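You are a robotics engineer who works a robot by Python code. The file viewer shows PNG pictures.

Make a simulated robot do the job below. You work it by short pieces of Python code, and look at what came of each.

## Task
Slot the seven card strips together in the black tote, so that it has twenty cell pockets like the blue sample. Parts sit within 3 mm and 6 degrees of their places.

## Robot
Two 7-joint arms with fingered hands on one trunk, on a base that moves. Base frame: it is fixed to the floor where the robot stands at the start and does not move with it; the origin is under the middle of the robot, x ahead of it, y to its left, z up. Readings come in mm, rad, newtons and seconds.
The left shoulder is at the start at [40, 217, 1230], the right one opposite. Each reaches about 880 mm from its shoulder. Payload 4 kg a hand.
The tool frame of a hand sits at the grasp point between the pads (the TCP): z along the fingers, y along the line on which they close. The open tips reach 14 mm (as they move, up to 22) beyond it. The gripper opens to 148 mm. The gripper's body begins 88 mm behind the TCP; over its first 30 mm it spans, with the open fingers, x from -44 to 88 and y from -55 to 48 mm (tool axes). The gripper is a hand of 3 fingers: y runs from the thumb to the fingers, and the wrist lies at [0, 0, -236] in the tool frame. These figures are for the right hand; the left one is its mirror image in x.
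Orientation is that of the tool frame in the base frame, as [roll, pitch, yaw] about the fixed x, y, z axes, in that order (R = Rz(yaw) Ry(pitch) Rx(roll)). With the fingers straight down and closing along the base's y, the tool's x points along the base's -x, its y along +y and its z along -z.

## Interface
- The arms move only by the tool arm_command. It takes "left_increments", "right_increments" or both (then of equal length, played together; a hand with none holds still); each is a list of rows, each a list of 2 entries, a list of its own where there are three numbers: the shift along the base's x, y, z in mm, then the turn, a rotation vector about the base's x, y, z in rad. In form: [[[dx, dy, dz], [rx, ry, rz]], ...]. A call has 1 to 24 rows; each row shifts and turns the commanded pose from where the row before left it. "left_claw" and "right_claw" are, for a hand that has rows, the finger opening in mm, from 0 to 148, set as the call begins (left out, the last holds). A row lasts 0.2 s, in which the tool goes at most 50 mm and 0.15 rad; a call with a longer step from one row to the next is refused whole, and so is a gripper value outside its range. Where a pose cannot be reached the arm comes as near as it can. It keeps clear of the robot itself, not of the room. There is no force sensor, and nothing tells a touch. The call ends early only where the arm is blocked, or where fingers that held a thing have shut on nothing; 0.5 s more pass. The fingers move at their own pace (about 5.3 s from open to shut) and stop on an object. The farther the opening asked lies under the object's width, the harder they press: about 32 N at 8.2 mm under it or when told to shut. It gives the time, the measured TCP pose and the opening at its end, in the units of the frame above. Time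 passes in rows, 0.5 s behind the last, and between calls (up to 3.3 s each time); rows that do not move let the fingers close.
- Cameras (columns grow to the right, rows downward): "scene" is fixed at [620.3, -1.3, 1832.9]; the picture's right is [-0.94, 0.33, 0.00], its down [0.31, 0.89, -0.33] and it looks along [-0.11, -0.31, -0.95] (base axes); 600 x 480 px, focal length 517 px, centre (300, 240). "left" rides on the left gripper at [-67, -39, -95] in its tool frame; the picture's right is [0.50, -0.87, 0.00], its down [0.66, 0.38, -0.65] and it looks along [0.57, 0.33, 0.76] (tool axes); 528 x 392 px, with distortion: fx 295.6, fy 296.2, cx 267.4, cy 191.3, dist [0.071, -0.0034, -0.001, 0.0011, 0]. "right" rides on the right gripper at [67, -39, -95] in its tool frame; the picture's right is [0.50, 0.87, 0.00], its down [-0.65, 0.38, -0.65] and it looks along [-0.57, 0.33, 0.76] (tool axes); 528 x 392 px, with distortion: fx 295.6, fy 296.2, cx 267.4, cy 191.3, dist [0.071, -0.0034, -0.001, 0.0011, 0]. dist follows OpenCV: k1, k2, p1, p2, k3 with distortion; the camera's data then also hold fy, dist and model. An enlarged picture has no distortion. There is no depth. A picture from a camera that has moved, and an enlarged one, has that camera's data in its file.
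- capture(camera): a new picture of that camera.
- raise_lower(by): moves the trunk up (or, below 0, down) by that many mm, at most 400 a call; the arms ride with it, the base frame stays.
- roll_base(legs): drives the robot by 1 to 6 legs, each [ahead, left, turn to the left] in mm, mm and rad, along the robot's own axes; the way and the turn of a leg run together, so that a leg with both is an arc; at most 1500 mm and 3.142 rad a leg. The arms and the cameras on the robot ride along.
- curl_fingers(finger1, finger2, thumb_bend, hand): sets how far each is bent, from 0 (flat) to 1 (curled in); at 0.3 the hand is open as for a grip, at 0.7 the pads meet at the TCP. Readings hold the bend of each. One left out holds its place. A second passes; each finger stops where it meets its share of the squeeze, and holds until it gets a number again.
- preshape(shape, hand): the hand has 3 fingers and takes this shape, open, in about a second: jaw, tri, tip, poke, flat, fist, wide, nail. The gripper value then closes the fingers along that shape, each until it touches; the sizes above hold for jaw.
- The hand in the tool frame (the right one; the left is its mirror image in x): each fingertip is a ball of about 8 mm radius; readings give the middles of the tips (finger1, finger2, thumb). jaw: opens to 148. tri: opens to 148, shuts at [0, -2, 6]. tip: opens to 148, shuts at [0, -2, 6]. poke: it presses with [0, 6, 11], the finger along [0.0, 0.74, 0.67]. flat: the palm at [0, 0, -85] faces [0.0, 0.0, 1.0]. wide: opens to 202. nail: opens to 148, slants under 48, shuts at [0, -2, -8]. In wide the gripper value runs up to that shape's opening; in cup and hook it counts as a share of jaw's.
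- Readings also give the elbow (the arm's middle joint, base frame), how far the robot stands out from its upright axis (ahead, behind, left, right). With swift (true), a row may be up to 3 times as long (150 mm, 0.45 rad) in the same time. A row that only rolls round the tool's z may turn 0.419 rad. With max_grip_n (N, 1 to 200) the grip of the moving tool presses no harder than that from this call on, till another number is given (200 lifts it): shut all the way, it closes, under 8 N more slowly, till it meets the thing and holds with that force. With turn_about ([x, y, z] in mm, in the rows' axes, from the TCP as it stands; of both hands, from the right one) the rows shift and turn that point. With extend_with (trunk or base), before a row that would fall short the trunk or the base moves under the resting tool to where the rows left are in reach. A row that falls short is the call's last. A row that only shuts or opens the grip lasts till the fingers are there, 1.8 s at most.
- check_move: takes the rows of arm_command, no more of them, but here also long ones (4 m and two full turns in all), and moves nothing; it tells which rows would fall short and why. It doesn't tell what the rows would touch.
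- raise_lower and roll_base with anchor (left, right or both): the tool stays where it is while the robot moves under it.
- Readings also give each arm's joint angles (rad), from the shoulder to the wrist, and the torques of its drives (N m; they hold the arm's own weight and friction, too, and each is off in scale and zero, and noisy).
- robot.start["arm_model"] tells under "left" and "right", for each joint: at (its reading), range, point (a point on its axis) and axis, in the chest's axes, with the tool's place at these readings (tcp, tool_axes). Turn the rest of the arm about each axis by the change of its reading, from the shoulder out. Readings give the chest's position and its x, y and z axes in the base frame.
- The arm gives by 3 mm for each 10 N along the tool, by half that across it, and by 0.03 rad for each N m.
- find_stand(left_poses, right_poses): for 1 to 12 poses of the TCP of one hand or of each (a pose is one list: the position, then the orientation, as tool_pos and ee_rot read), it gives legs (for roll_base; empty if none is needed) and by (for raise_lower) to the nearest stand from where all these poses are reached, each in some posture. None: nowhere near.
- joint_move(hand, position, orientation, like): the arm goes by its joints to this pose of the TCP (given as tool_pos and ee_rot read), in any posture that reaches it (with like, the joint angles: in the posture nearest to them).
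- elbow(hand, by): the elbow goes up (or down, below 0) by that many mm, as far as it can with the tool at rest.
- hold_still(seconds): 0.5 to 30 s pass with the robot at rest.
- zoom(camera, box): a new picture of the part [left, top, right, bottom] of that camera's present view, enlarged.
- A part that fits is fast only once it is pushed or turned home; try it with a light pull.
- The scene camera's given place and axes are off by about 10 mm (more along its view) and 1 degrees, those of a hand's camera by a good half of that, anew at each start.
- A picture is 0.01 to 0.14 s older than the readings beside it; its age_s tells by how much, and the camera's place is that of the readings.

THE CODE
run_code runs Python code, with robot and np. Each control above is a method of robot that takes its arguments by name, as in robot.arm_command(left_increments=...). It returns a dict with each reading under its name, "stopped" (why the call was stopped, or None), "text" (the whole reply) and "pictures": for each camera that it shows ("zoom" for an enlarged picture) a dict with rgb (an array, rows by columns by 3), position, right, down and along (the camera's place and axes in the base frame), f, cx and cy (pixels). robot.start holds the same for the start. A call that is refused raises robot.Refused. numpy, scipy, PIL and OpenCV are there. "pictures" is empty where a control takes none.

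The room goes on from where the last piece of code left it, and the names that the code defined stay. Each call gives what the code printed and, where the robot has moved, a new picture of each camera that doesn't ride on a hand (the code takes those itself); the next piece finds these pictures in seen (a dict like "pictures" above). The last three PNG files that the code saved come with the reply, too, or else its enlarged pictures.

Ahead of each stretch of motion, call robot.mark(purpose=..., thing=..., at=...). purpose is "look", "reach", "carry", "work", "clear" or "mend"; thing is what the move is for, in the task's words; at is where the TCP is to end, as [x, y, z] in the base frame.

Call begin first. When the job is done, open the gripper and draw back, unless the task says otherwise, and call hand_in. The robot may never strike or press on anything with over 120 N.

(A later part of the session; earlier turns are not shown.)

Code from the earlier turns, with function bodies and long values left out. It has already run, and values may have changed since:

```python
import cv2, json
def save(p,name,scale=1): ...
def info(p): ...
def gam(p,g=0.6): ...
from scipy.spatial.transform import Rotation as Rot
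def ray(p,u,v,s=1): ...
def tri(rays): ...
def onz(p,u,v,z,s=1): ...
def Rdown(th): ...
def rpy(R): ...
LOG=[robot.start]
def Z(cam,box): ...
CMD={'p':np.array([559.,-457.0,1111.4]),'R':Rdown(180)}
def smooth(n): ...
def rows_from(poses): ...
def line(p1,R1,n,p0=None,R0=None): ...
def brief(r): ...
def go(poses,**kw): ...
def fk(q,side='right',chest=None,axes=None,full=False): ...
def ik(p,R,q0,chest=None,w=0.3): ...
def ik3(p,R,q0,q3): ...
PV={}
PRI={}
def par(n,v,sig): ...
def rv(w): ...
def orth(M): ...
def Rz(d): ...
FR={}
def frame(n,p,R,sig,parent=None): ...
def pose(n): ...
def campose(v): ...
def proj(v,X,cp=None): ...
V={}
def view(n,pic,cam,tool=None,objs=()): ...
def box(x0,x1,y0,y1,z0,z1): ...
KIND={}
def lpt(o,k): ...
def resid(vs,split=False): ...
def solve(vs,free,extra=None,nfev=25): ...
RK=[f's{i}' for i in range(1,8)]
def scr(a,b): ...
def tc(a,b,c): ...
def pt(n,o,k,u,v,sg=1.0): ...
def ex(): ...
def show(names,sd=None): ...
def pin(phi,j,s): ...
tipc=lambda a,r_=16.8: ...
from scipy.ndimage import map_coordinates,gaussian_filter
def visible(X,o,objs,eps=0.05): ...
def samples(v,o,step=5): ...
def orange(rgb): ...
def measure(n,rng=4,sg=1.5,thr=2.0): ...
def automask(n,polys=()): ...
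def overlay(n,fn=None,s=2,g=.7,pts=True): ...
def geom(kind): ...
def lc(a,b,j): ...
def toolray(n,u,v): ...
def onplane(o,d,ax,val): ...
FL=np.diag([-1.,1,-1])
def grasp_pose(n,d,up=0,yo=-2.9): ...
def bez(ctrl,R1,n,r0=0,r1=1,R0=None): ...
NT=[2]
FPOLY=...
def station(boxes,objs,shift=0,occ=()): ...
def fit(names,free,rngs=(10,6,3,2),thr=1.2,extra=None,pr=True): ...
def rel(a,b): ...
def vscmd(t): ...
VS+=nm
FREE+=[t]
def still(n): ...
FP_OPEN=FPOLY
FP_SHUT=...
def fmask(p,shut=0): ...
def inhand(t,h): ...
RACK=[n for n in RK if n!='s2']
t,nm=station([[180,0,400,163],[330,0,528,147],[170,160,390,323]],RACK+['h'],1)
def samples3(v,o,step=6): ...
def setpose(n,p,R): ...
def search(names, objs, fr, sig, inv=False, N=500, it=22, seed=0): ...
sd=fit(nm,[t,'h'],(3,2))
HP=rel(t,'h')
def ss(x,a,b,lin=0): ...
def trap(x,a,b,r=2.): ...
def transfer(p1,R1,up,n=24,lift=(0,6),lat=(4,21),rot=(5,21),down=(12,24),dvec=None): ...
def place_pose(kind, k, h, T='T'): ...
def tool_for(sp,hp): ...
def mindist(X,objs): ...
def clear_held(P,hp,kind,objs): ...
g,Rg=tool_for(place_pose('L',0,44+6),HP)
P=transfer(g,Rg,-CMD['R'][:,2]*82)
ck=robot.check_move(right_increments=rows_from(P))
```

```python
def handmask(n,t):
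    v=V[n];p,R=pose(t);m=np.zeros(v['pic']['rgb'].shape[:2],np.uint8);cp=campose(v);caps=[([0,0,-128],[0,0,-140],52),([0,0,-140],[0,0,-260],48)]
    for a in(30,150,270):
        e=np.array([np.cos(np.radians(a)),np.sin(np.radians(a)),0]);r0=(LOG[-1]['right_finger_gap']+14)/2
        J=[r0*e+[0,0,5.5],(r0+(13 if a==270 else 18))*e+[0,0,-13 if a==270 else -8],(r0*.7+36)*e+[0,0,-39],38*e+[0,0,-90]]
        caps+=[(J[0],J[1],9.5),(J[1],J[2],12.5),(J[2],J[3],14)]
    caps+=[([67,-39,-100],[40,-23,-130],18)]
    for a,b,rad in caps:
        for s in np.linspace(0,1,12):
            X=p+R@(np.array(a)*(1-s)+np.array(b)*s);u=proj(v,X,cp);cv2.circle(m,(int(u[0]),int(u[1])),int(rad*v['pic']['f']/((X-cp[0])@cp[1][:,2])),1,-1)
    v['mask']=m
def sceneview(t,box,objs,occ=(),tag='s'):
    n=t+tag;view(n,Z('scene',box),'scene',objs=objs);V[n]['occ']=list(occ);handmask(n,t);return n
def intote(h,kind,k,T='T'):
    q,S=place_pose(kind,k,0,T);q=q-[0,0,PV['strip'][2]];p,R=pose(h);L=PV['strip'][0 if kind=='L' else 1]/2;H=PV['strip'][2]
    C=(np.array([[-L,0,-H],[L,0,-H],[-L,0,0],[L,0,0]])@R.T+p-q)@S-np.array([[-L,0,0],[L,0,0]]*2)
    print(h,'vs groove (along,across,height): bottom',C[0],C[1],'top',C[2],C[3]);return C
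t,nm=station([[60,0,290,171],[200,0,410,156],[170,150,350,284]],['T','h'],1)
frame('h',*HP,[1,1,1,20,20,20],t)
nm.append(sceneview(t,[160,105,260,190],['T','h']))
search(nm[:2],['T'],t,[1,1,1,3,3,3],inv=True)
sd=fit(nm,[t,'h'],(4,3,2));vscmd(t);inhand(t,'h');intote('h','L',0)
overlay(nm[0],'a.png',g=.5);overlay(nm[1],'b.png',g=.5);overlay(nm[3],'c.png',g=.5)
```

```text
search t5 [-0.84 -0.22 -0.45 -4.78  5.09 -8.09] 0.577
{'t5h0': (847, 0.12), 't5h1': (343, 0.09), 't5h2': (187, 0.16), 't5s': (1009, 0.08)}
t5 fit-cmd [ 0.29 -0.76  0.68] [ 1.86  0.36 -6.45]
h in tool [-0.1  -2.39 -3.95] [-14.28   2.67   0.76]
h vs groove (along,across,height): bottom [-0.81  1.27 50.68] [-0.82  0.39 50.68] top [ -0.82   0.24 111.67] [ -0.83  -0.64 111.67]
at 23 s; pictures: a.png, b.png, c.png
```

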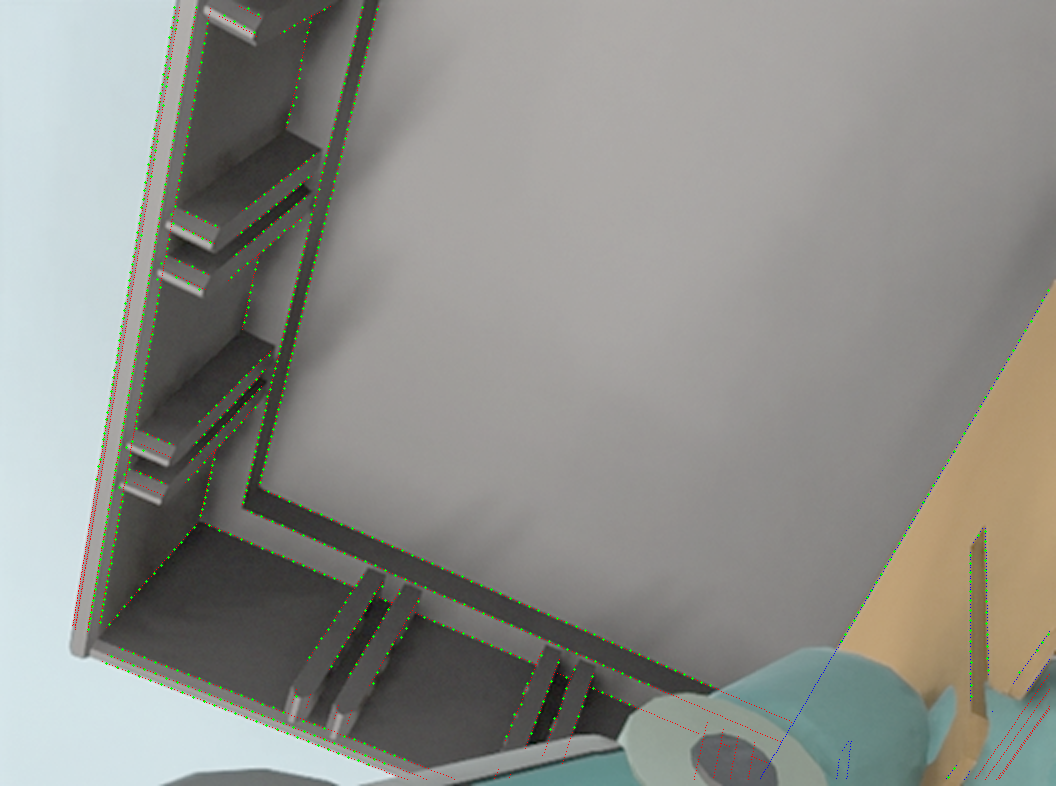

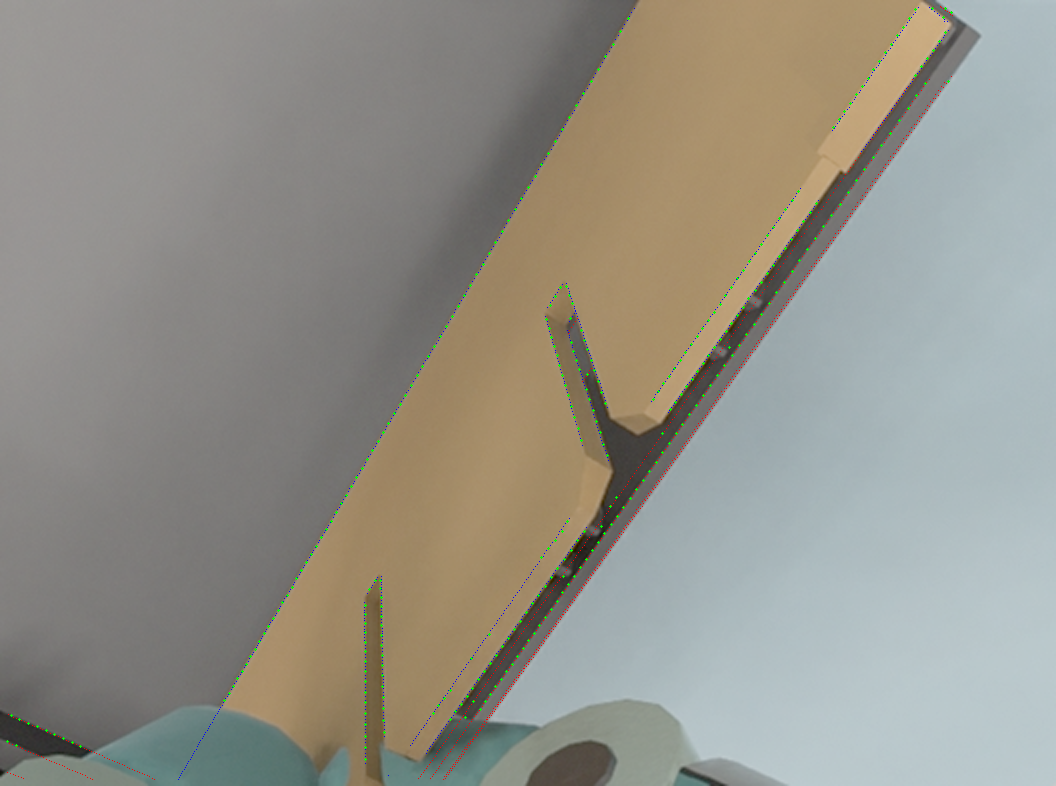

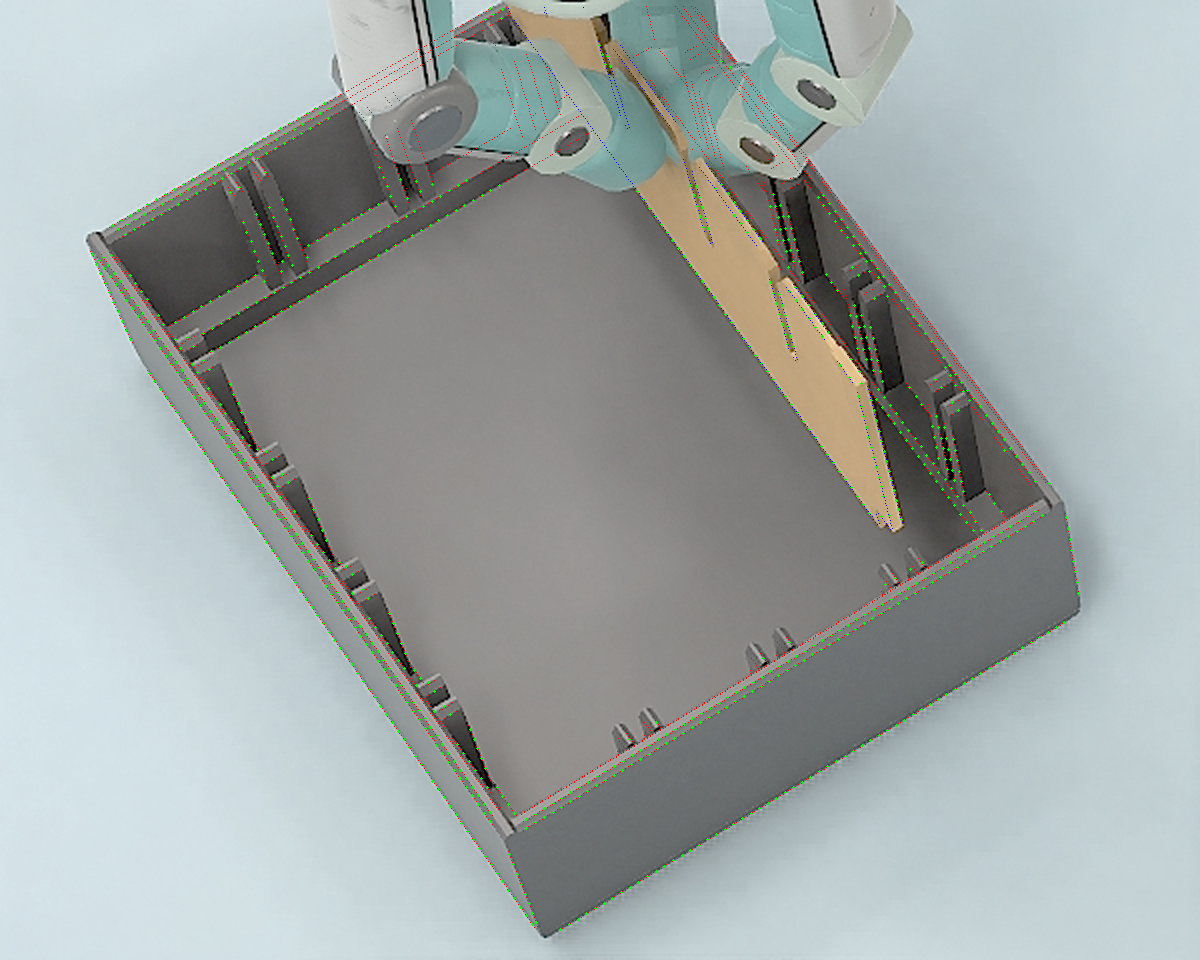

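```python
def rename(names,a,b):
    FR[b]=FR[a];PV[b]=PV[a].copy();PRI[b]=PRI[a];KIND[b]=KIND[a]
    for n in names:
        v=V[n];v['objs']=[b if o==a else o for o in v['objs']]
        if a in v['edges']:v['edges'][b]=v['edges'].pop(a)
rename(nm,'h','h5');VS+=nm;FREE+=[t,'h5']
sd=solve(VS,FREE,ex);show(['scene','hand','strip','tote','tote2','T',t,'t3']+RK,sd);vscmd(t);inhand(t,'h5');intote('h5','L',0)
def eff_hp(h):
    p,R=pose(h);return CMD['R'].T@(p-CMD['p']),CMD['R'].T@R
HP=rel(t,'h5');HE=eff_hp('h5')
g,Rg=tool_for(place_pose('L',0,38),HE)
r=go(line(g,Rg,4))
def hover(kind,k,placed=(),boxes=([60,0,290,171],[200,0,410,156],[170,150,350,284]),sb=[160,105,260,190],freeT=False,shut=1,srch=True):
    global t,nm,HP,HE,h
    h=f'h{NT[0]+1}';KIND[h]=kind;ob=['T',h]+list(placed)
    t,nm=station(boxes,ob,shut);frame(h,*HP,[1,1,1,20,20,20],t);nm.append(sceneview(t,sb,ob))
    if srch:
        search(nm[:-1],['T']+list(placed),t,[.7,.7,.7,3,3,3],inv=True);search(nm,[h],h,[.5,.5,.7,15,8,8])
    sd=fit(nm,[t,h]+list(placed)+(['T'] if freeT else []),(3,2,2));vscmd(t);inhand(t,h);HP=rel(t,h);HE=eff_hp(h)
    if freeT:show(['T'])
    return intote(h,kind,k)
hover('L',0);overlay(nm[-1],'a.png',g=.5,pts=False)
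```

```text
scene [14.27  9.14  6.91 19.12  7.1   4.78] sd [0.76 0.68 0.88 0.7  0.58 1.41]
hand [-0.63  2.8   0.88 -0.4   5.77 12.  ] sd [0.19 0.18 0.47 0.8  0.8  1.48]
strip [138.91 110.89  60.95   2.05  27.99   5.99   7.74   2.79  31.49   2.  ] sd [0.11 0.1  0.12 0.02 0.02 0.11 0.15 0.03 0.17 1.  ]
tote [117.99 145.96  43.99   3.03   4.47   2.92   2.65   5.05   9.22   2.25  41.35] sd [0.1  0.13 0.14 0.04 0.04 0.05 0.07 0.04 0.14 0.16 0.17]
tote2 [1.45 1.27 1.89] sd [0.04 0.07 0.11]
T [ 627.96 -551.1   851.8 ] [ 0.  -0.  15.7] d [ 10.96   8.9  -28.2    0.01  -0.    12.22] sd [0.41 0.34 0.57 0.1  0.1  1.43]
t5 [ 599.11 -560.03  959.38] [179.83   0.13 -74.55] d [ 0.25 -0.33  0.08  0.64  0.29 -4.42] sd [0.43 0.37 0.3  1.02 0.98 0.79]
t3 [ 675.31 -164.27  943.31] [-178.3     0.07  175.35] d [ 0.17  0.22  0.25  0.13 -0.52  1.81] sd [0.39 0.34 0.3  0.87 0.91 0.74]
s1 [ 672.13 -203.66  920.78] [ 1.69  0.02 -4.78] d [ 15.13  14.34 -19.22  29.43  -1.93 -10.11] sd [0.37 0.34 0.55 0.96 0.83 1.52]
s2 [ 675.13 -168.1   920.79] [-1.65  0.   -4.79] d [ 15.53  15.9  -19.21 -28.79   2.3  -10.31] sd [0.4  0.35 0.55 0.98 0.78 1.47]
s3 [ 677.8  -136.22  920.8 ] [-1.67 -0.   -4.79] d [ 15.6   16.78 -19.2  -29.04   2.22 -10.26] sd [0.43 0.37 0.55 1.04 0.72 1.5 ]
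s4 [ 680.47 -104.18  920.76] [-1.96 -0.   -4.8 ] d [ 15.67  17.82 -19.24 -34.1    2.66 -10.39] sd [0.47 0.38 0.55 1.26 0.73 1.54]
s5 [682.81 -76.13 920.75] [ 1.63  0.01 -4.78] d [ 15.41  18.87 -19.25  28.38  -2.04 -10.19] sd [0.5  0.4  0.55 1.48 0.78 1.58]
s6 [685.86 -40.54 920.73] [-1.72 -0.   -4.78] d [ 15.86  20.46 -19.27 -29.99   2.27 -10.12] sd [0.54 0.42 0.56 1.25 0.78 1.55]
s7 [688.19 -12.36 920.74] [ 1.74 -0.01 -4.77] d [ 15.59  21.64 -19.26  30.28  -2.56 -10.  ] sd [0.58 0.43 0.56 1.44 0.9  1.64]
t5 fit-cmd [ 0.15 -0.59  0.68] [ 1.35  0.6  -5.09]
h5 in tool [-0.02 -2.41 -4.02] [-14.07   2.45   1.95]
h5 vs groove (along,across,height): bottom [-0.79  1.25 50.67] [-0.79  0.37 50.64] top [ -0.79   0.21 111.61] [ -0.79  -0.68 111.59]
t 23.7 stopped None pos [ 599.1 -560.5  946.8] meas-cmd [ 0.5  -1.76  0.78] rot err mrad [ 4.44  3.04 -4.25]
 gap 2.4 tips [[6.4, 3.6, 4.6], [-5.3, 4.1, 6.2], [-0.2, -7.9, 5.3]] 
 q [ 1.74  1.28 -1.93  1.8  -2.05  1.62 -0.25] tau [10.91 -2.26  5.89  0.36  0.13 -0.06  0.  ] elbow [ 340.8 -667.7 1240.9] chest [ 174.1 -111.  1227.7]
search t6 [-0.89 -0.65  0.16 -3.4   8.12 -3.15] 0.562
search h6 [-0.07 -0.03  0.09  0.27 -2.61 -0.64] 0.575
{'t6h0': (813, 0.09), 't6h1': (419, 0.11), 't6h2': (206, 0.16), 't6s': (1031, 0.06)}
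t6 fit-cmd [ 0.15 -1.14  0.92] [ 1.76  3.29 -3.52]
h6 in tool [-0.01 -2.43 -4.06] [-14.6    2.87   1.79]
h6 vs groove (along,across,height): bottom [-0.5   0.17 38.24] [-0.5   0.41 38.32] top [-0.53 -0.01 99.19] [-0.53  0.23 99.28]
at 24 s; pictures: scene, a.png
```

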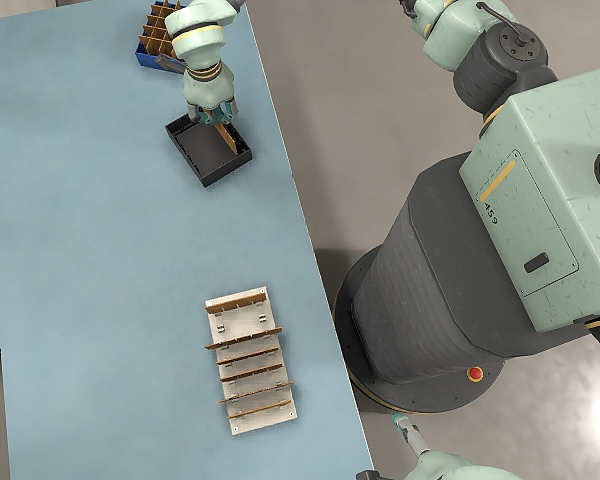

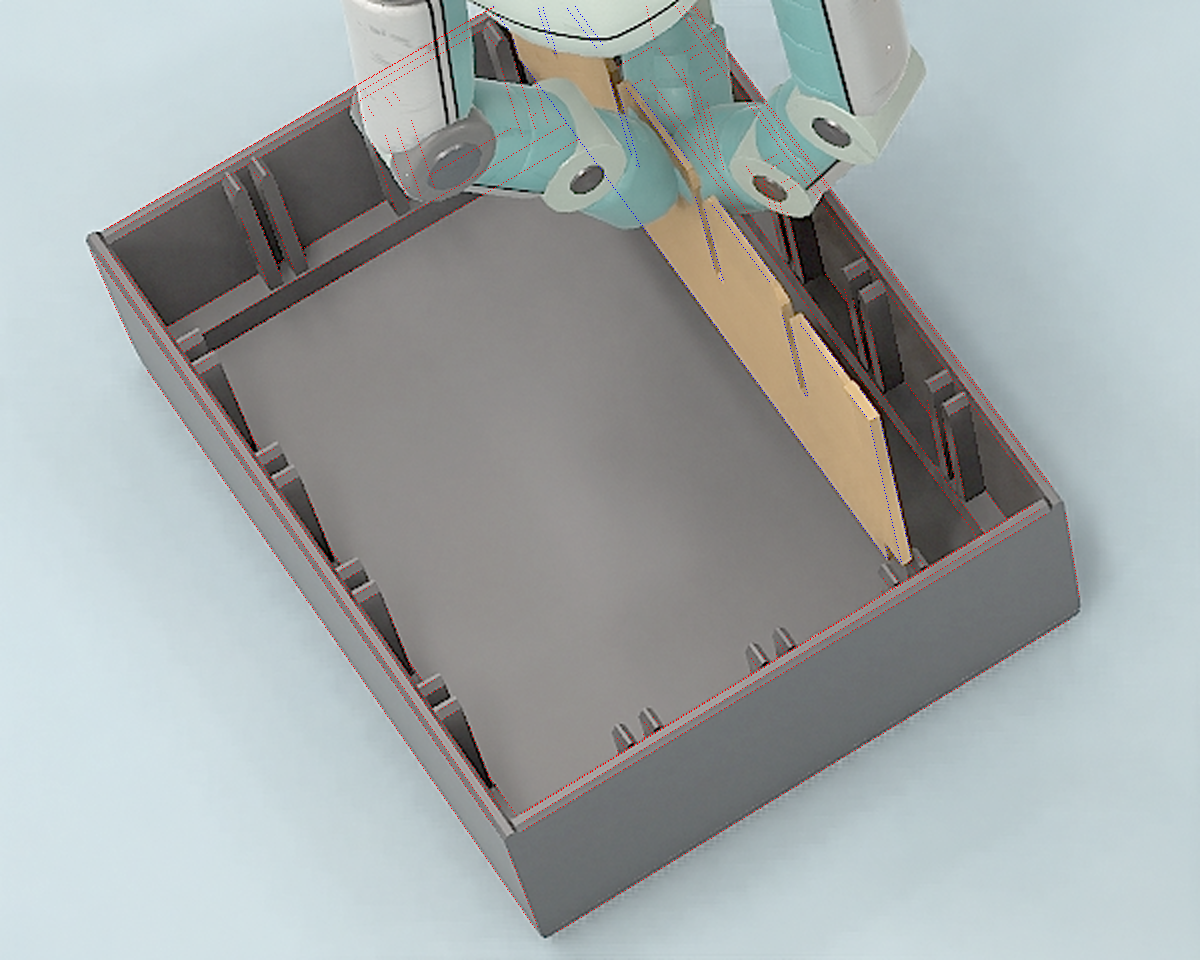

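```python
def descend(kind,k,hs,off=(0,0,0),**kw):
    return go([(lambda a:(a[0]+np.array(off),a[1]))(tool_for(place_pose(kind,k,x),HE)) for x in hs],**kw)
robot.mark(purpose='work',thing='first long card strip',at=tool_for(place_pose('L',0,2.6),HE)[0].tolist())
r=descend('L',0,[37,35,32.5,29.5,25,19,13,8,4.5,2.6])
hover('L',0,freeT=True);overlay(nm[-1],'a.png',g=.5,pts=False);overlay(nm[1],'b.png',g=.5)
```

```text
t 25.9 stopped None pos [ 598.6 -559.6  911.8] meas-cmd [ 0.02 -1.41  1.47] rot err mrad [-0.02 -4.49 -1.55]
 gap 2.4 tips [[6.4, 3.6, 4.6], [-5.3, 4.1, 6.2], [-0.2, -7.9, 5.3]] 
 q [ 1.65  1.27 -1.93  1.79 -2.06  1.5  -0.19] tau [10.16 -1.74  5.55  0.47  0.11 -0.07 -0.04] elbow [ 344.9 -664.8 1229.7] chest [ 174.  -110.9 1227.7]
search t7 [-0.47  0.26  0.55 -1.11  0.57 -0.29] 0.534
search h7 [ 0.   -0.06  0.31  5.9   1.68  0.4 ] 0.548
{'t7h0': (532, 0.12), 't7h1': (546, 0.12), 't7h2': (292, 0.13), 't7s': (920, 0.07)}
t7 fit-cmd [ 0.35 -0.98  1.28] [ 0.35 -1.45 -1.52]
h7 in tool [-0.05 -2.42 -4.18] [-19.51   1.31   2.6 ]
T [ 627.87 -550.95  851.8 ] [ 0.    0.   15.67] d [ 10.87   9.05 -28.2    0.     0.    11.66] sd 
h7 vs groove (along,across,height): bottom [-0.1  -0.32  3.16] [-0.1  -0.08  3.01] top [-0.04 -0.37 64.11] [-0.04 -0.12 63.96]
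at 26 s; pictures: scene, a.png, b.png
```

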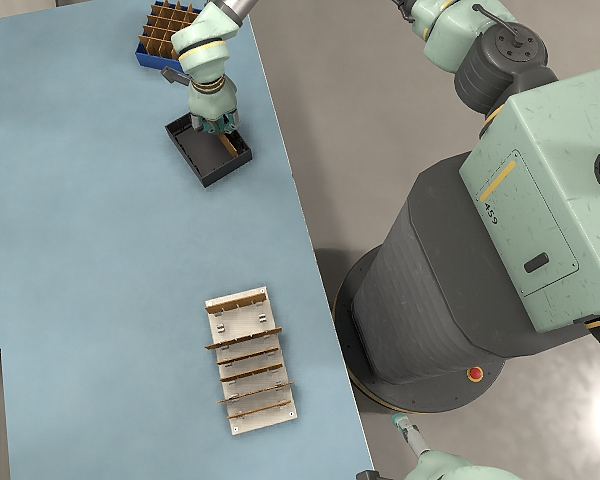

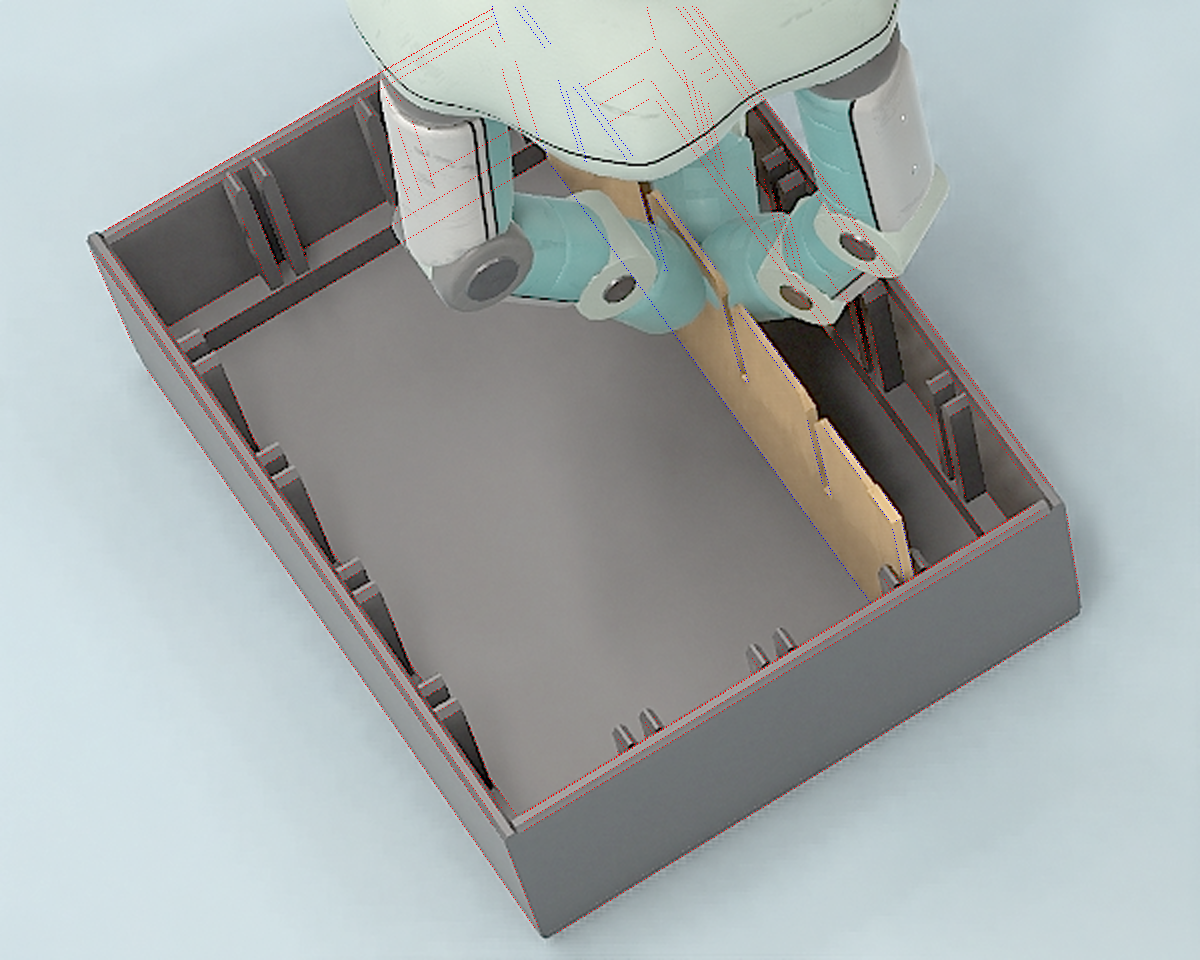

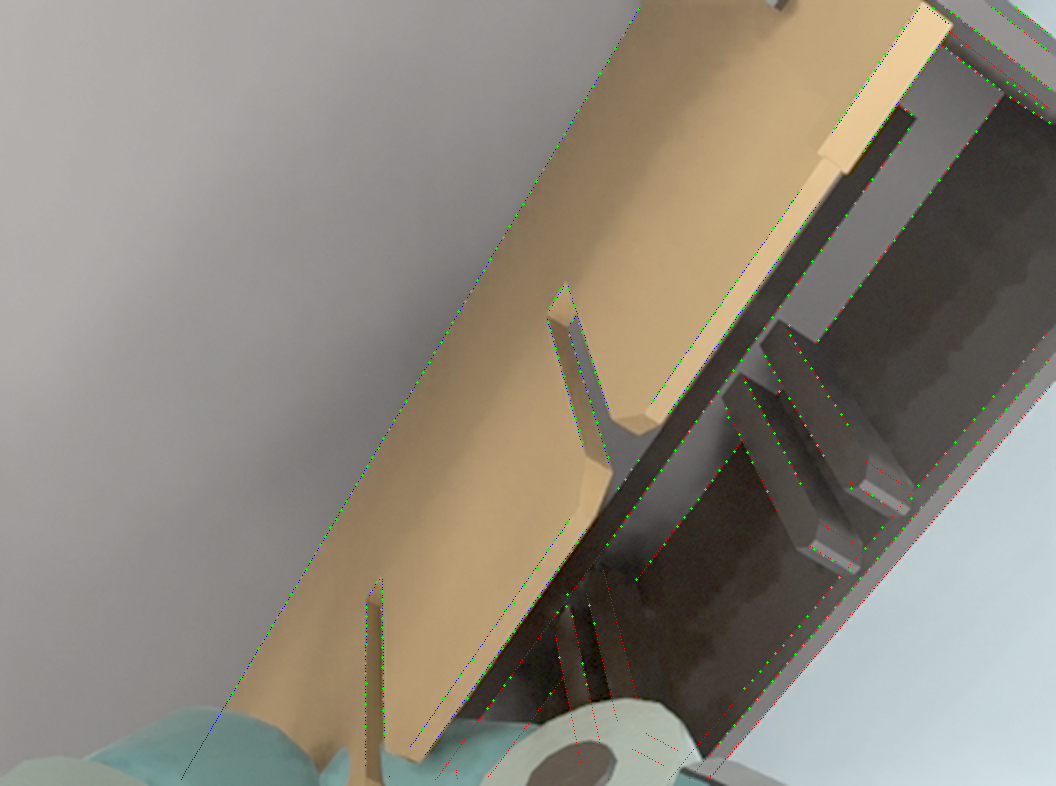

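```python
def placed(n,h):
    frame(n,*rel('T',h),[.6,.6,1.5,15,8,8],'T');KIND[n]=KIND[h]
placed('L0',h)
robot.mark(purpose='clear',thing='first long card strip',at=(CMD['p']+[0,0,55]).tolist())
r=go(still(1),right_claw=18)
g,Rg=grasp_pose('s3',7.5,yo=-2.4)
P=transfer(g,Rg,[0,0,55],lift=(0,4),lat=(2.5,17.5),rot=(2.5,17.5),down=(14,24),dvec=Rg[:,2])
ck=robot.check_move(right_increments=rows_from(P));print(ck['text'])
if 'every row' in ck['text'] and r['right_finger_gap']>14:
    robot.mark(purpose='reach',thing='second long card strip',at=g.tolist())
    r=go(P)
    t,nm=station([[180,0,400,163],[330,0,528,147],[170,160,390,323]],RACK,0)
    search(nm,RACK,t,[.7,.7,.7,3,3,3],inv=True);fit(nm,[t],(3,2));vscmd(t);inhand(t,'s3');overlay(nm[0],'a.png')
```

```text
t 27.2 stopped None pos [ 598.6 -558.5  909.7] meas-cmd [ 0.02 -0.31 -0.63] rot err mrad [-1.12 -0.65 -1.55]
 gap 16.2 tips [[13.7, 6.9, 6.7], [-14.3, 7.6, 5.6], [0.5, -16.8, 6.1]] 
 q [ 1.65  1.27 -1.93  1.79 -2.06  1.5  -0.19] tau [11.53 -1.07  5.93  0.55  0.05  0.02 -0.11] elbow [ 346.4 -667.5 1228.5] chest [ 174.  -110.9 1227.7]
every row is in reach
right fingertips at the last pose, as now bent (base frame): [[665.0, -125.0, 913.0], [693.0, -127.0, 913.0], [676.0, -151.0, 914.0]]
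t 33.0 stopped None pos [ 676.3 -134.1  918.1] meas-cmd [-1.7  -0.22 -1.13] rot err mrad [-3.61 -1.65  3.97]
 gap 17.3 tips [[14.2, 7.1, 6.5], [-14.8, 7.9, 5.5], [0.5, -16.8, 6.1]] 
 q [ 1.41  0.24 -1.57  1.53 -2.34  1.89  2.33] tau [18.38 -0.42  5.62  1.8   0.05 -0.02 -0.05] elbow [ 565.6 -384.3 1173. ] chest [ 174.7 -108.3 1229.9]
search t8 [ 0.5   0.07  0.46 -2.69  0.47  2.34] 0.591
{'t8h0': (320, 0.27), 't8h1': (305, 0.18), 't8h2': (551, 0.15)}
t8 fit-cmd [-0.05 -0.56 -0.07] [-5.3  -0.17  3.59]
s3 in tool [ 0.   -1.84 -1.57] [-5.27  0.72  3.57]
at 33 s; pictures: scene, a.png
```

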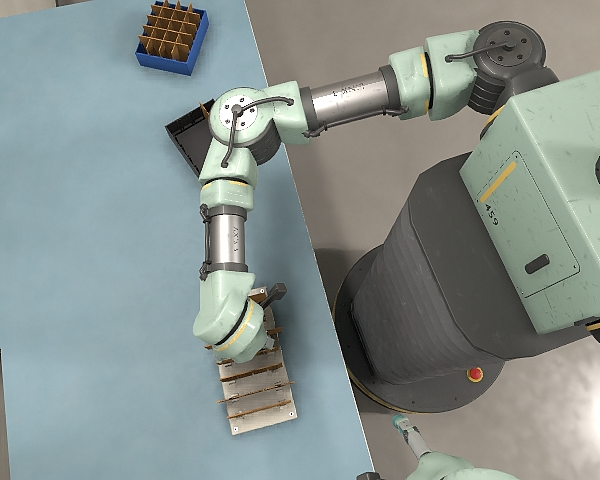

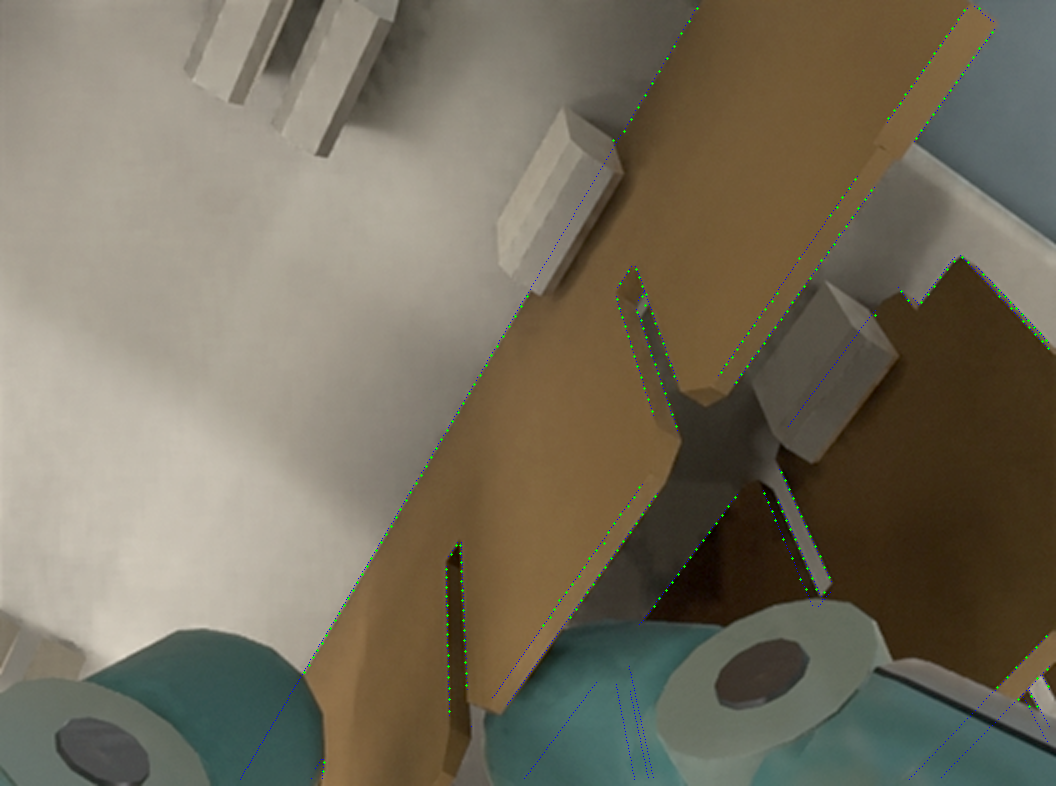

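```python
def grip(s,force=14):
    global t,nm,HP,RACK,h
    r=go(still(1),right_claw=0,max_grip_n=force)
    RACK=[n for n in RACK if n!=s];h=f'h{NT[0]+1}';KIND[h]=KIND[s];pt_=pose(t)
    t,nm=station([[180,0,400,163],[330,0,528,147],[170,160,390,323]],RACK+[h],1);setpose(t,*pt_)
    p,R=rel(t,s);frame(h,[p[0],-2.3,p[2]-1.5],R,[1,1,1,20,20,20],t)
    search(nm,[h],h,[.5,.6,.8,15,8,8]);fit(nm,([t] if RACK else [])+[h],(3,2));inhand(t,h);HP=rel(t,h)
    return r
def carry(kind,k,hh,bias,thing,obs,**kw):
    g,Rg=tool_for(place_pose(kind,k,hh),HP);g=g-bias[0];Rg=rv(-np.array(bias[1]))@Rg
    P=transfer(g,Rg,-CMD['R'][:,2]*82,**kw);c=clear_held(P,HP,kind,RACK+obs);print(c)
    ck=robot.check_move(right_increments=rows_from(P));print(ck['text'])
    assert 'every row' in ck['text'] and c[:-6].min()>9
    robot.mark(purpose='carry',thing=thing,at=tool_for(place_pose(kind,k,3),HP)[0].tolist())
    return go(P)
BL=(np.array([0.2,-0.8,0.8]),[1.3,1,-4.5])
r=grip('s3');assert 1<r['right_finger_gap']<4 and -6<HP[0][2]<-1
HP=(HP[0],rv([-13,0,0])@rv([0,*(1000*Rot.from_matrix(HP[1]@FL).as_rotvec())[1:]])@FL)
carry('L',1,43,BL,'second long card strip',['L0'],lat=(3.5,19.5),rot=(4.5,19.7),down=(15,24))
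hover('L',1,['L0'],freeT=True);intote('L0','L',0);overlay(nm[-1],'a.png',g=.5,pts=False);overlay(nm[1],'b.png',g=.5)
```

```text
t 34.7 stopped None pos [ 676.2 -134.3  918. ] meas-cmd [-1.8  -0.42 -1.23] rot err mrad [-3.61 -1.65  3.97]
 gap 0.5 tips [[4.8, 4.6, 4.9], [-6.4, 5.4, 5.1], [0.3, -7.6, 6.4]] 
 q [ 1.41  0.24 -1.57  1.53 -2.34  1.9   2.33] tau [19.37 -1.52  5.75  1.41  0.15  0.04 -0.09] elbow [ 565.6 -384.3 1173. ] chest [ 174.7 -108.4 1229.9]
search h9 [ 0.32  1.19  0.31 -6.68  2.47  0.53] 0.461
{'t9h0': (341, 0.17), 't9h1': (314, 0.17), 't9h2': (393, 0.18)}
h9 in tool [-0.31 -1.09 -3.32] [1.97 1.28 3.53]
Traceback (most recent call last):
  File "code30", line 17, in <module>
    r=grip('s3');assert 1<r['right_finger_gap']<4 and -6<HP[0][2]<-1
                        ^^^^^^^^^^^^^^^^^^^^^^^^^^^^^^^^^^^^^^^^^^^^
AssertionError
at 35 s; pictures: scene, 090_zoom.png, 091_zoom.png, 092_zoom.png
```

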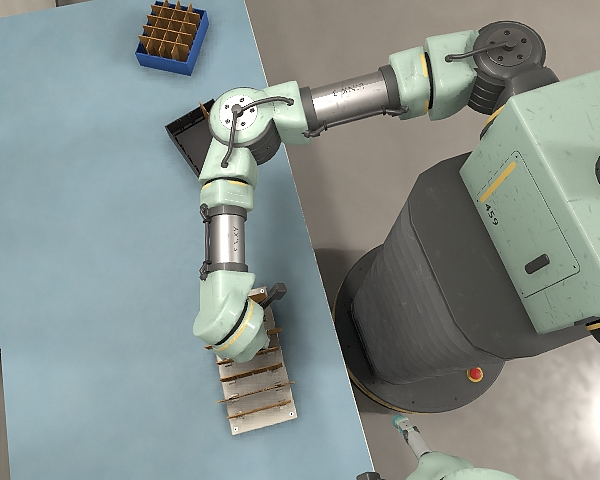

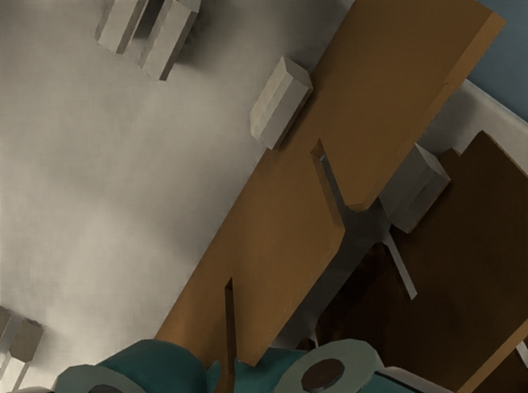

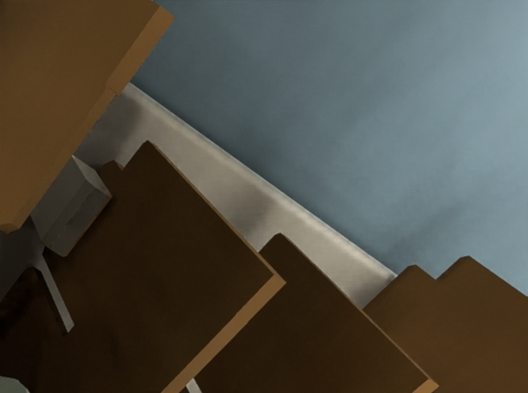

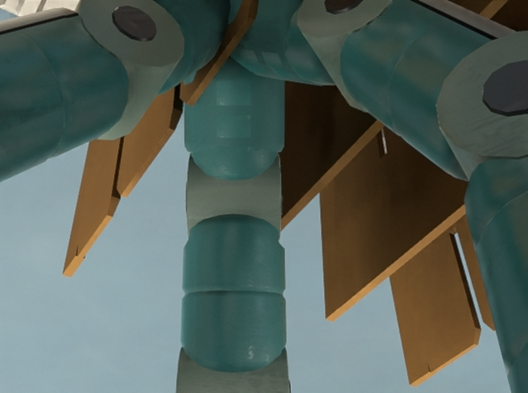

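```python
HP=(HP[0],rv([-8,0,0])@rv([0,*(1000*Rot.from_matrix(HP[1]@FL).as_rotvec())[1:]])@FL)
r=carry('L',1,43,BL,'second long card strip',['L0'],lat=(3.5,19.5),rot=(4.5,19.7),down=(15,24))
assert not r['stopped']
hover('L',1,['L0'],freeT=True);intote('L0','L',0);overlay(nm[-1],'a.png',g=.5,pts=False);overlay(nm[1],'b.png',g=.5)
```

```text
[29. 29. 29. 30. 41. 46. 25. 23. 23. 42. 72. 84. 49. 38. 35. 33. 30. 28. 27. 27. 27. 27. 27. 27.]
every row is in reach
right fingertips at the last pose, as now bent (base frame): [[623.0, -557.0, 947.0], [620.0, -546.0, 947.0], [633.0, -549.0, 946.0]]
t 40.7 stopped None pos [ 625.7 -551.7  952.9] meas-cmd [-1.04 -0.97  1.27] rot err mrad [-1.42 -1.44 -0.69]
 gap 0.5 tips [[6.0, 4.5, 5.3], [-7.3, 4.7, 5.2], [-0.1, -7.8, 5.6]] 
 q [ 1.71  1.2  -1.89  1.72 -2.05  1.64 -0.27] tau [12.96 -2.49  6.26  0.56  0.02  0.07  0.  ] elbow [ 366.6 -655.6 1244.6] chest [ 173.3 -109.1 1229.2]
search t10 [ -0.54  -0.6   -0.22 -10.82   0.53   0.09] 0.555
search h10 [  0.09  -1.69  -0.39  33.16   3.86 -18.63] 0.554
{'t10h0': (785, 0.1), 't10h1': (643, 0.12), 't10h2': (236, 0.21), 't10s': (1021, 0.07)}
t10 fit-cmd [ 0.33 -0.86  0.46] [-1.57  0.19  0.74]
h10 in tool [-0.42 -2.86 -3.13] [-42.82  13.62  19.13]
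T [ 627.88 -550.83  852.01] [ 0.    0.   15.64] d [ 10.88   9.17 -27.99   0.01   0.01  11.25] sd 
h10 vs groove (along,across,height): bottom [-0.98  0.96 43.4 ] [-1.   -0.39 41.24] top [ -0.05  -1.16 104.31] [ -0.07  -2.52 102.15]
L0 vs groove (along,across,height): bottom [-0.04  0.4   3.14] [-0.04  0.45  3.16] top [-0.04 -0.89 64.08] [-0.04 -0.84 64.1 ]
at 41 s; pictures: scene, a.png, b.png
```

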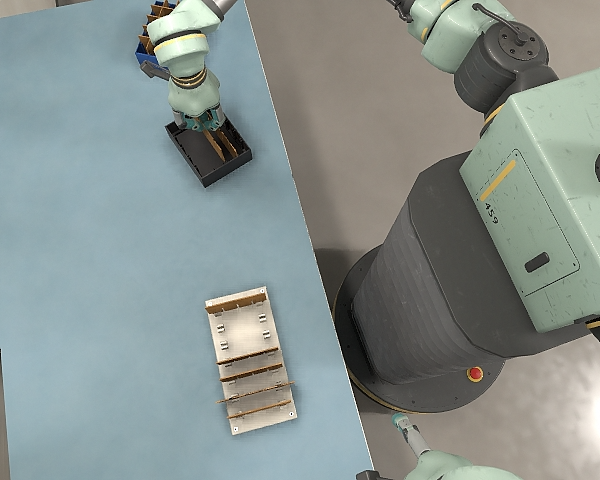

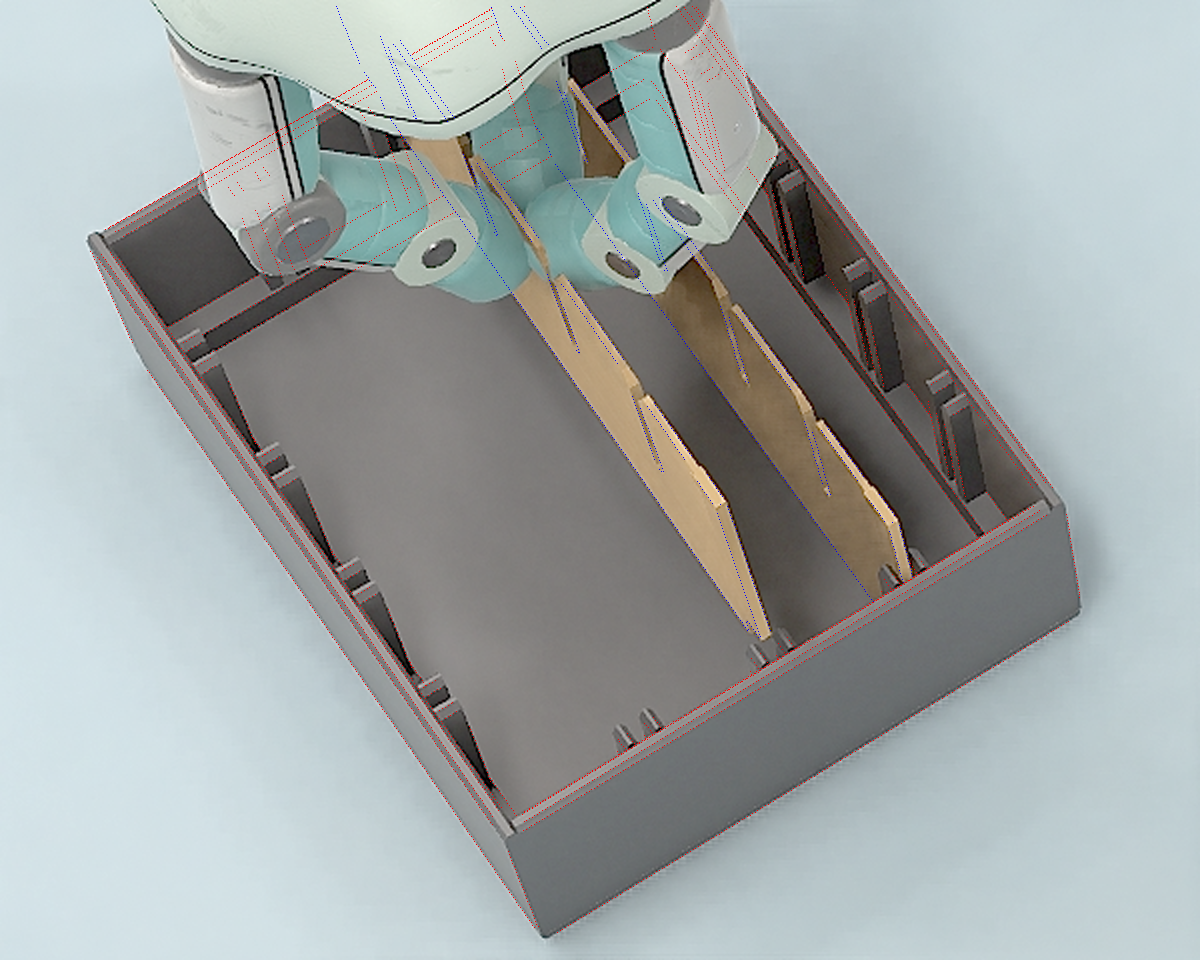

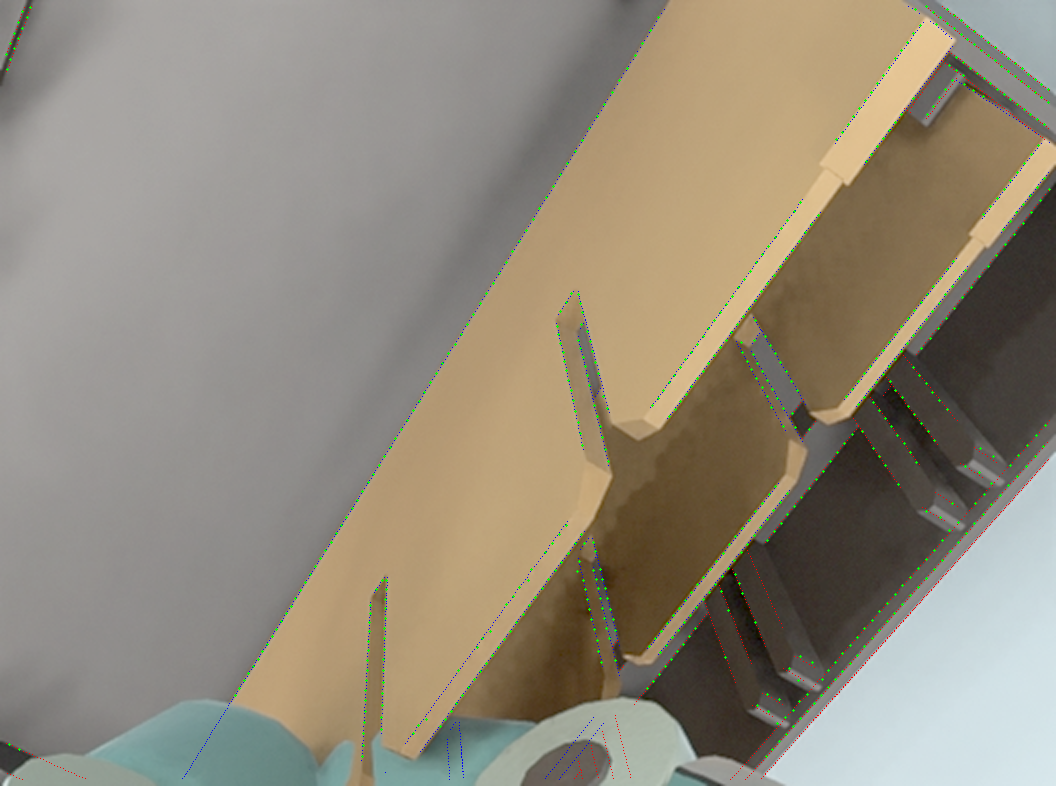

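```python
PRI['T'][0][2]=-28.1;PRI['T'][1][2]=.05
r=go(line(*tool_for(place_pose('L',1,37.5),HE),3))
C=hover('L',1,['L0'],freeT=True)
if np.abs(C[:2,:2]).max()<0.9:
    robot.mark(purpose='work',thing='second long card strip',at=tool_for(place_pose('L',1,3),HE)[0].tolist())
    r=descend('L',1,[36.5,34.8,32.5,29.5,25,19,13,8,4.7,3])
    hover('L',1,['L0'],freeT=True)
overlay(nm[-1],'a.png',g=.5,pts=False)
```

```text
t 42.0 stopped None pos [ 624.  -551.9  947.6] meas-cmd [-1.06 -0.79  0.84] rot err mrad [ 5.77  2.72 -2.97]
 gap 0.4 tips [[6.0, 4.5, 5.3], [-7.3, 4.7, 5.2], [-0.1, -7.8, 5.6]] 
 q [ 1.68  1.23 -1.87  1.73 -2.02  1.58 -0.26] tau [12.69 -2.08  5.5  -0.01  0.02  0.05 -0.1 ] elbow [ 359.6 -660.8 1239.4] chest [ 173.2 -109.1 1229.2]
search t11 [-0.29  0.16 -0.06 -8.42  2.13 -0.2 ] 0.545
search h11 [ 0.08  0.17 -0.26  0.18 -8.08 -3.14] 0.557
{'t11h0': (797, 0.09), 't11h1': (646, 0.15), 't11h2': (249, 0.17), 't11s': (1021, 0.07)}
t11 fit-cmd [ 0.88 -0.62  0.23] [ 3.62 -0.83 -2.72]
h11 in tool [-0.44 -2.78 -3.1 ] [-43.63  13.86  20.42]
T [ 627.87 -550.9   851.9 ] [-0.    0.   15.67] d [ 10.87   9.1  -28.1   -0.     0.01  11.67] sd 
h11 vs groove (along,across,height): bottom [ 0.43 -0.29 37.05] [ 0.43 -1.   37.68] top [ 0.16 -0.19 98.  ] [ 0.15 -0.9  98.63]
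at 42 s; pictures: scene, a.png
```

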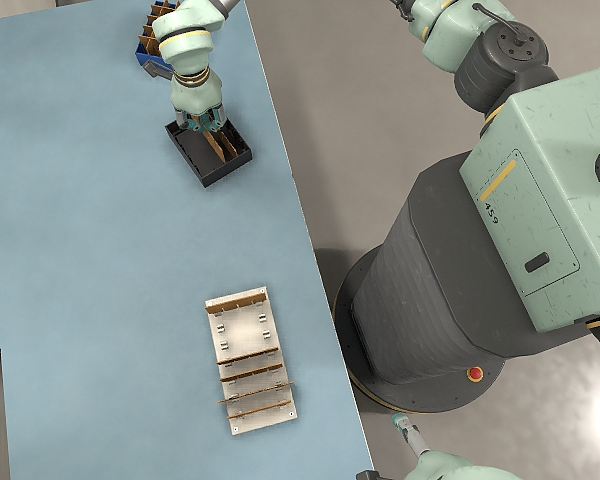

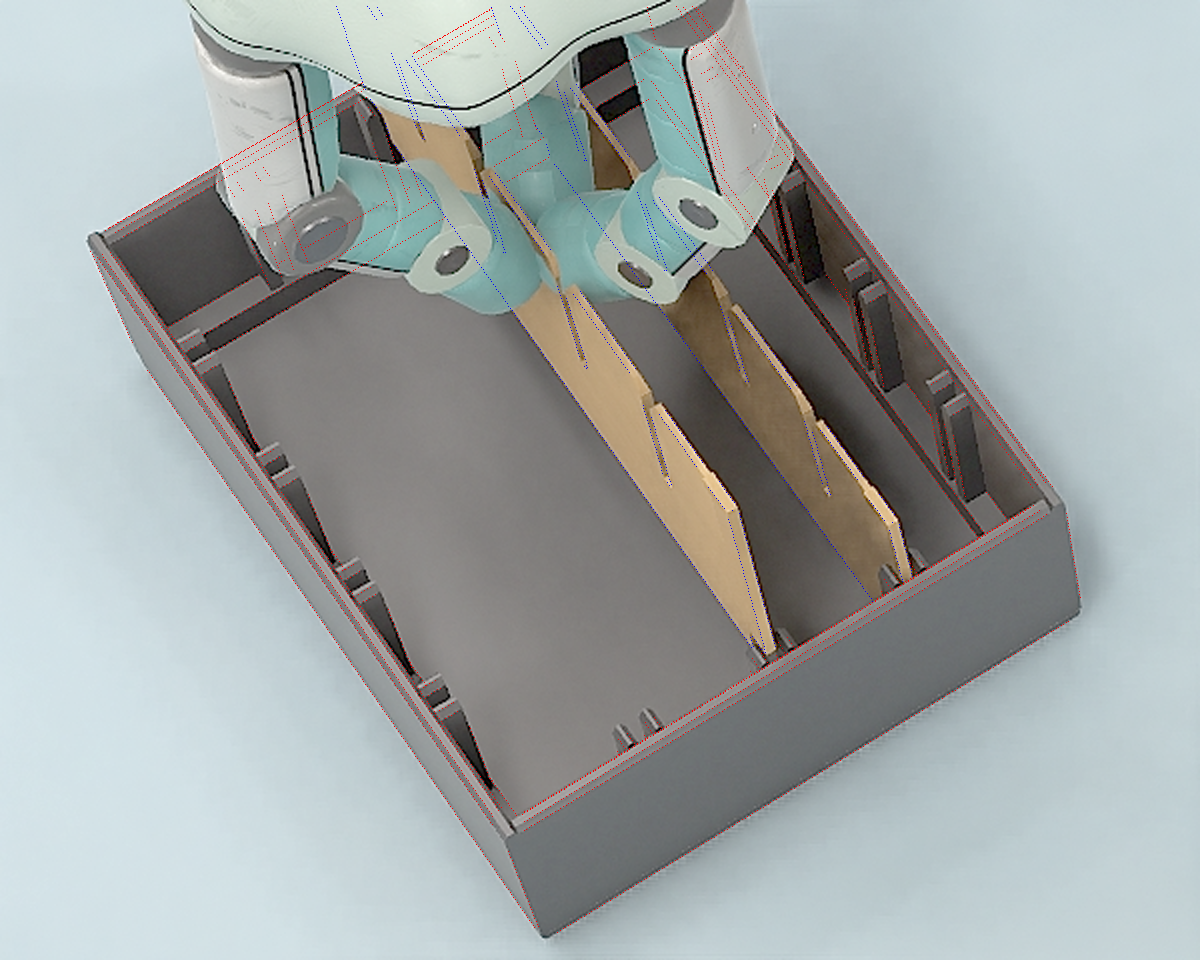

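```python
robot.mark(purpose='work',thing='second long card strip',at=tool_for(place_pose('L',1,3),HE)[0].tolist())
r=descend('L',1,[36.6,35,32.5,29.5,25,19,13,8,4.7,3])
hover('L',1,['L0'],freeT=True)
overlay(nm[-1],'a.png',g=.5,pts=False)
```

```text
t 44.6 stopped None pos [ 626.2 -552.   913.7] meas-cmd [ 1.62 -0.56  1.3 ] rot err mrad [ 1.14  5.91 -0.03]
 gap 1.3 tips [[6.0, 4.5, 5.3], [-7.3, 4.7, 5.2], [-0.1, -7.8, 5.6]] 
 q [ 1.6   1.21 -1.87  1.71 -2.03  1.5  -0.23] tau [11.77 -1.08  6.1   0.5   0.05 -0.11 -0.05] elbow [ 362.5 -657.1 1226.6] chest [ 173.3 -109.1 1229.2]
search t12 [-0.28  0.63 -0.29  9.28  5.98  1.72] 0.496
search h12 [ 0.08  0.18 -0.18 -3.39 -1.78 -3.13] 0.543
{'t12h0': (784, 0.12), 't12h1': (471, 0.14), 't12h2': (479, 0.13), 't12s': (913, 0.06)}
t12 fit-cmd [ 1.09 -0.58  0.49] [-0.51  4.79  0.66]
h12 in tool [-0.42 -2.74 -3.32] [-41.03  13.    23.58]
T [ 627.86 -550.86  851.9 ] [ 0.   -0.   15.66] d [ 10.86   9.14 -28.1    0.    -0.    11.49] sd 
h12 vs groove (along,across,height): bottom [-0.17  0.02  3.57] [-0.17  0.08  3.36] top [-0.07 -0.22 64.52] [-0.07 -0.16 64.31]
at 45 s; pictures: scene, a.png
```

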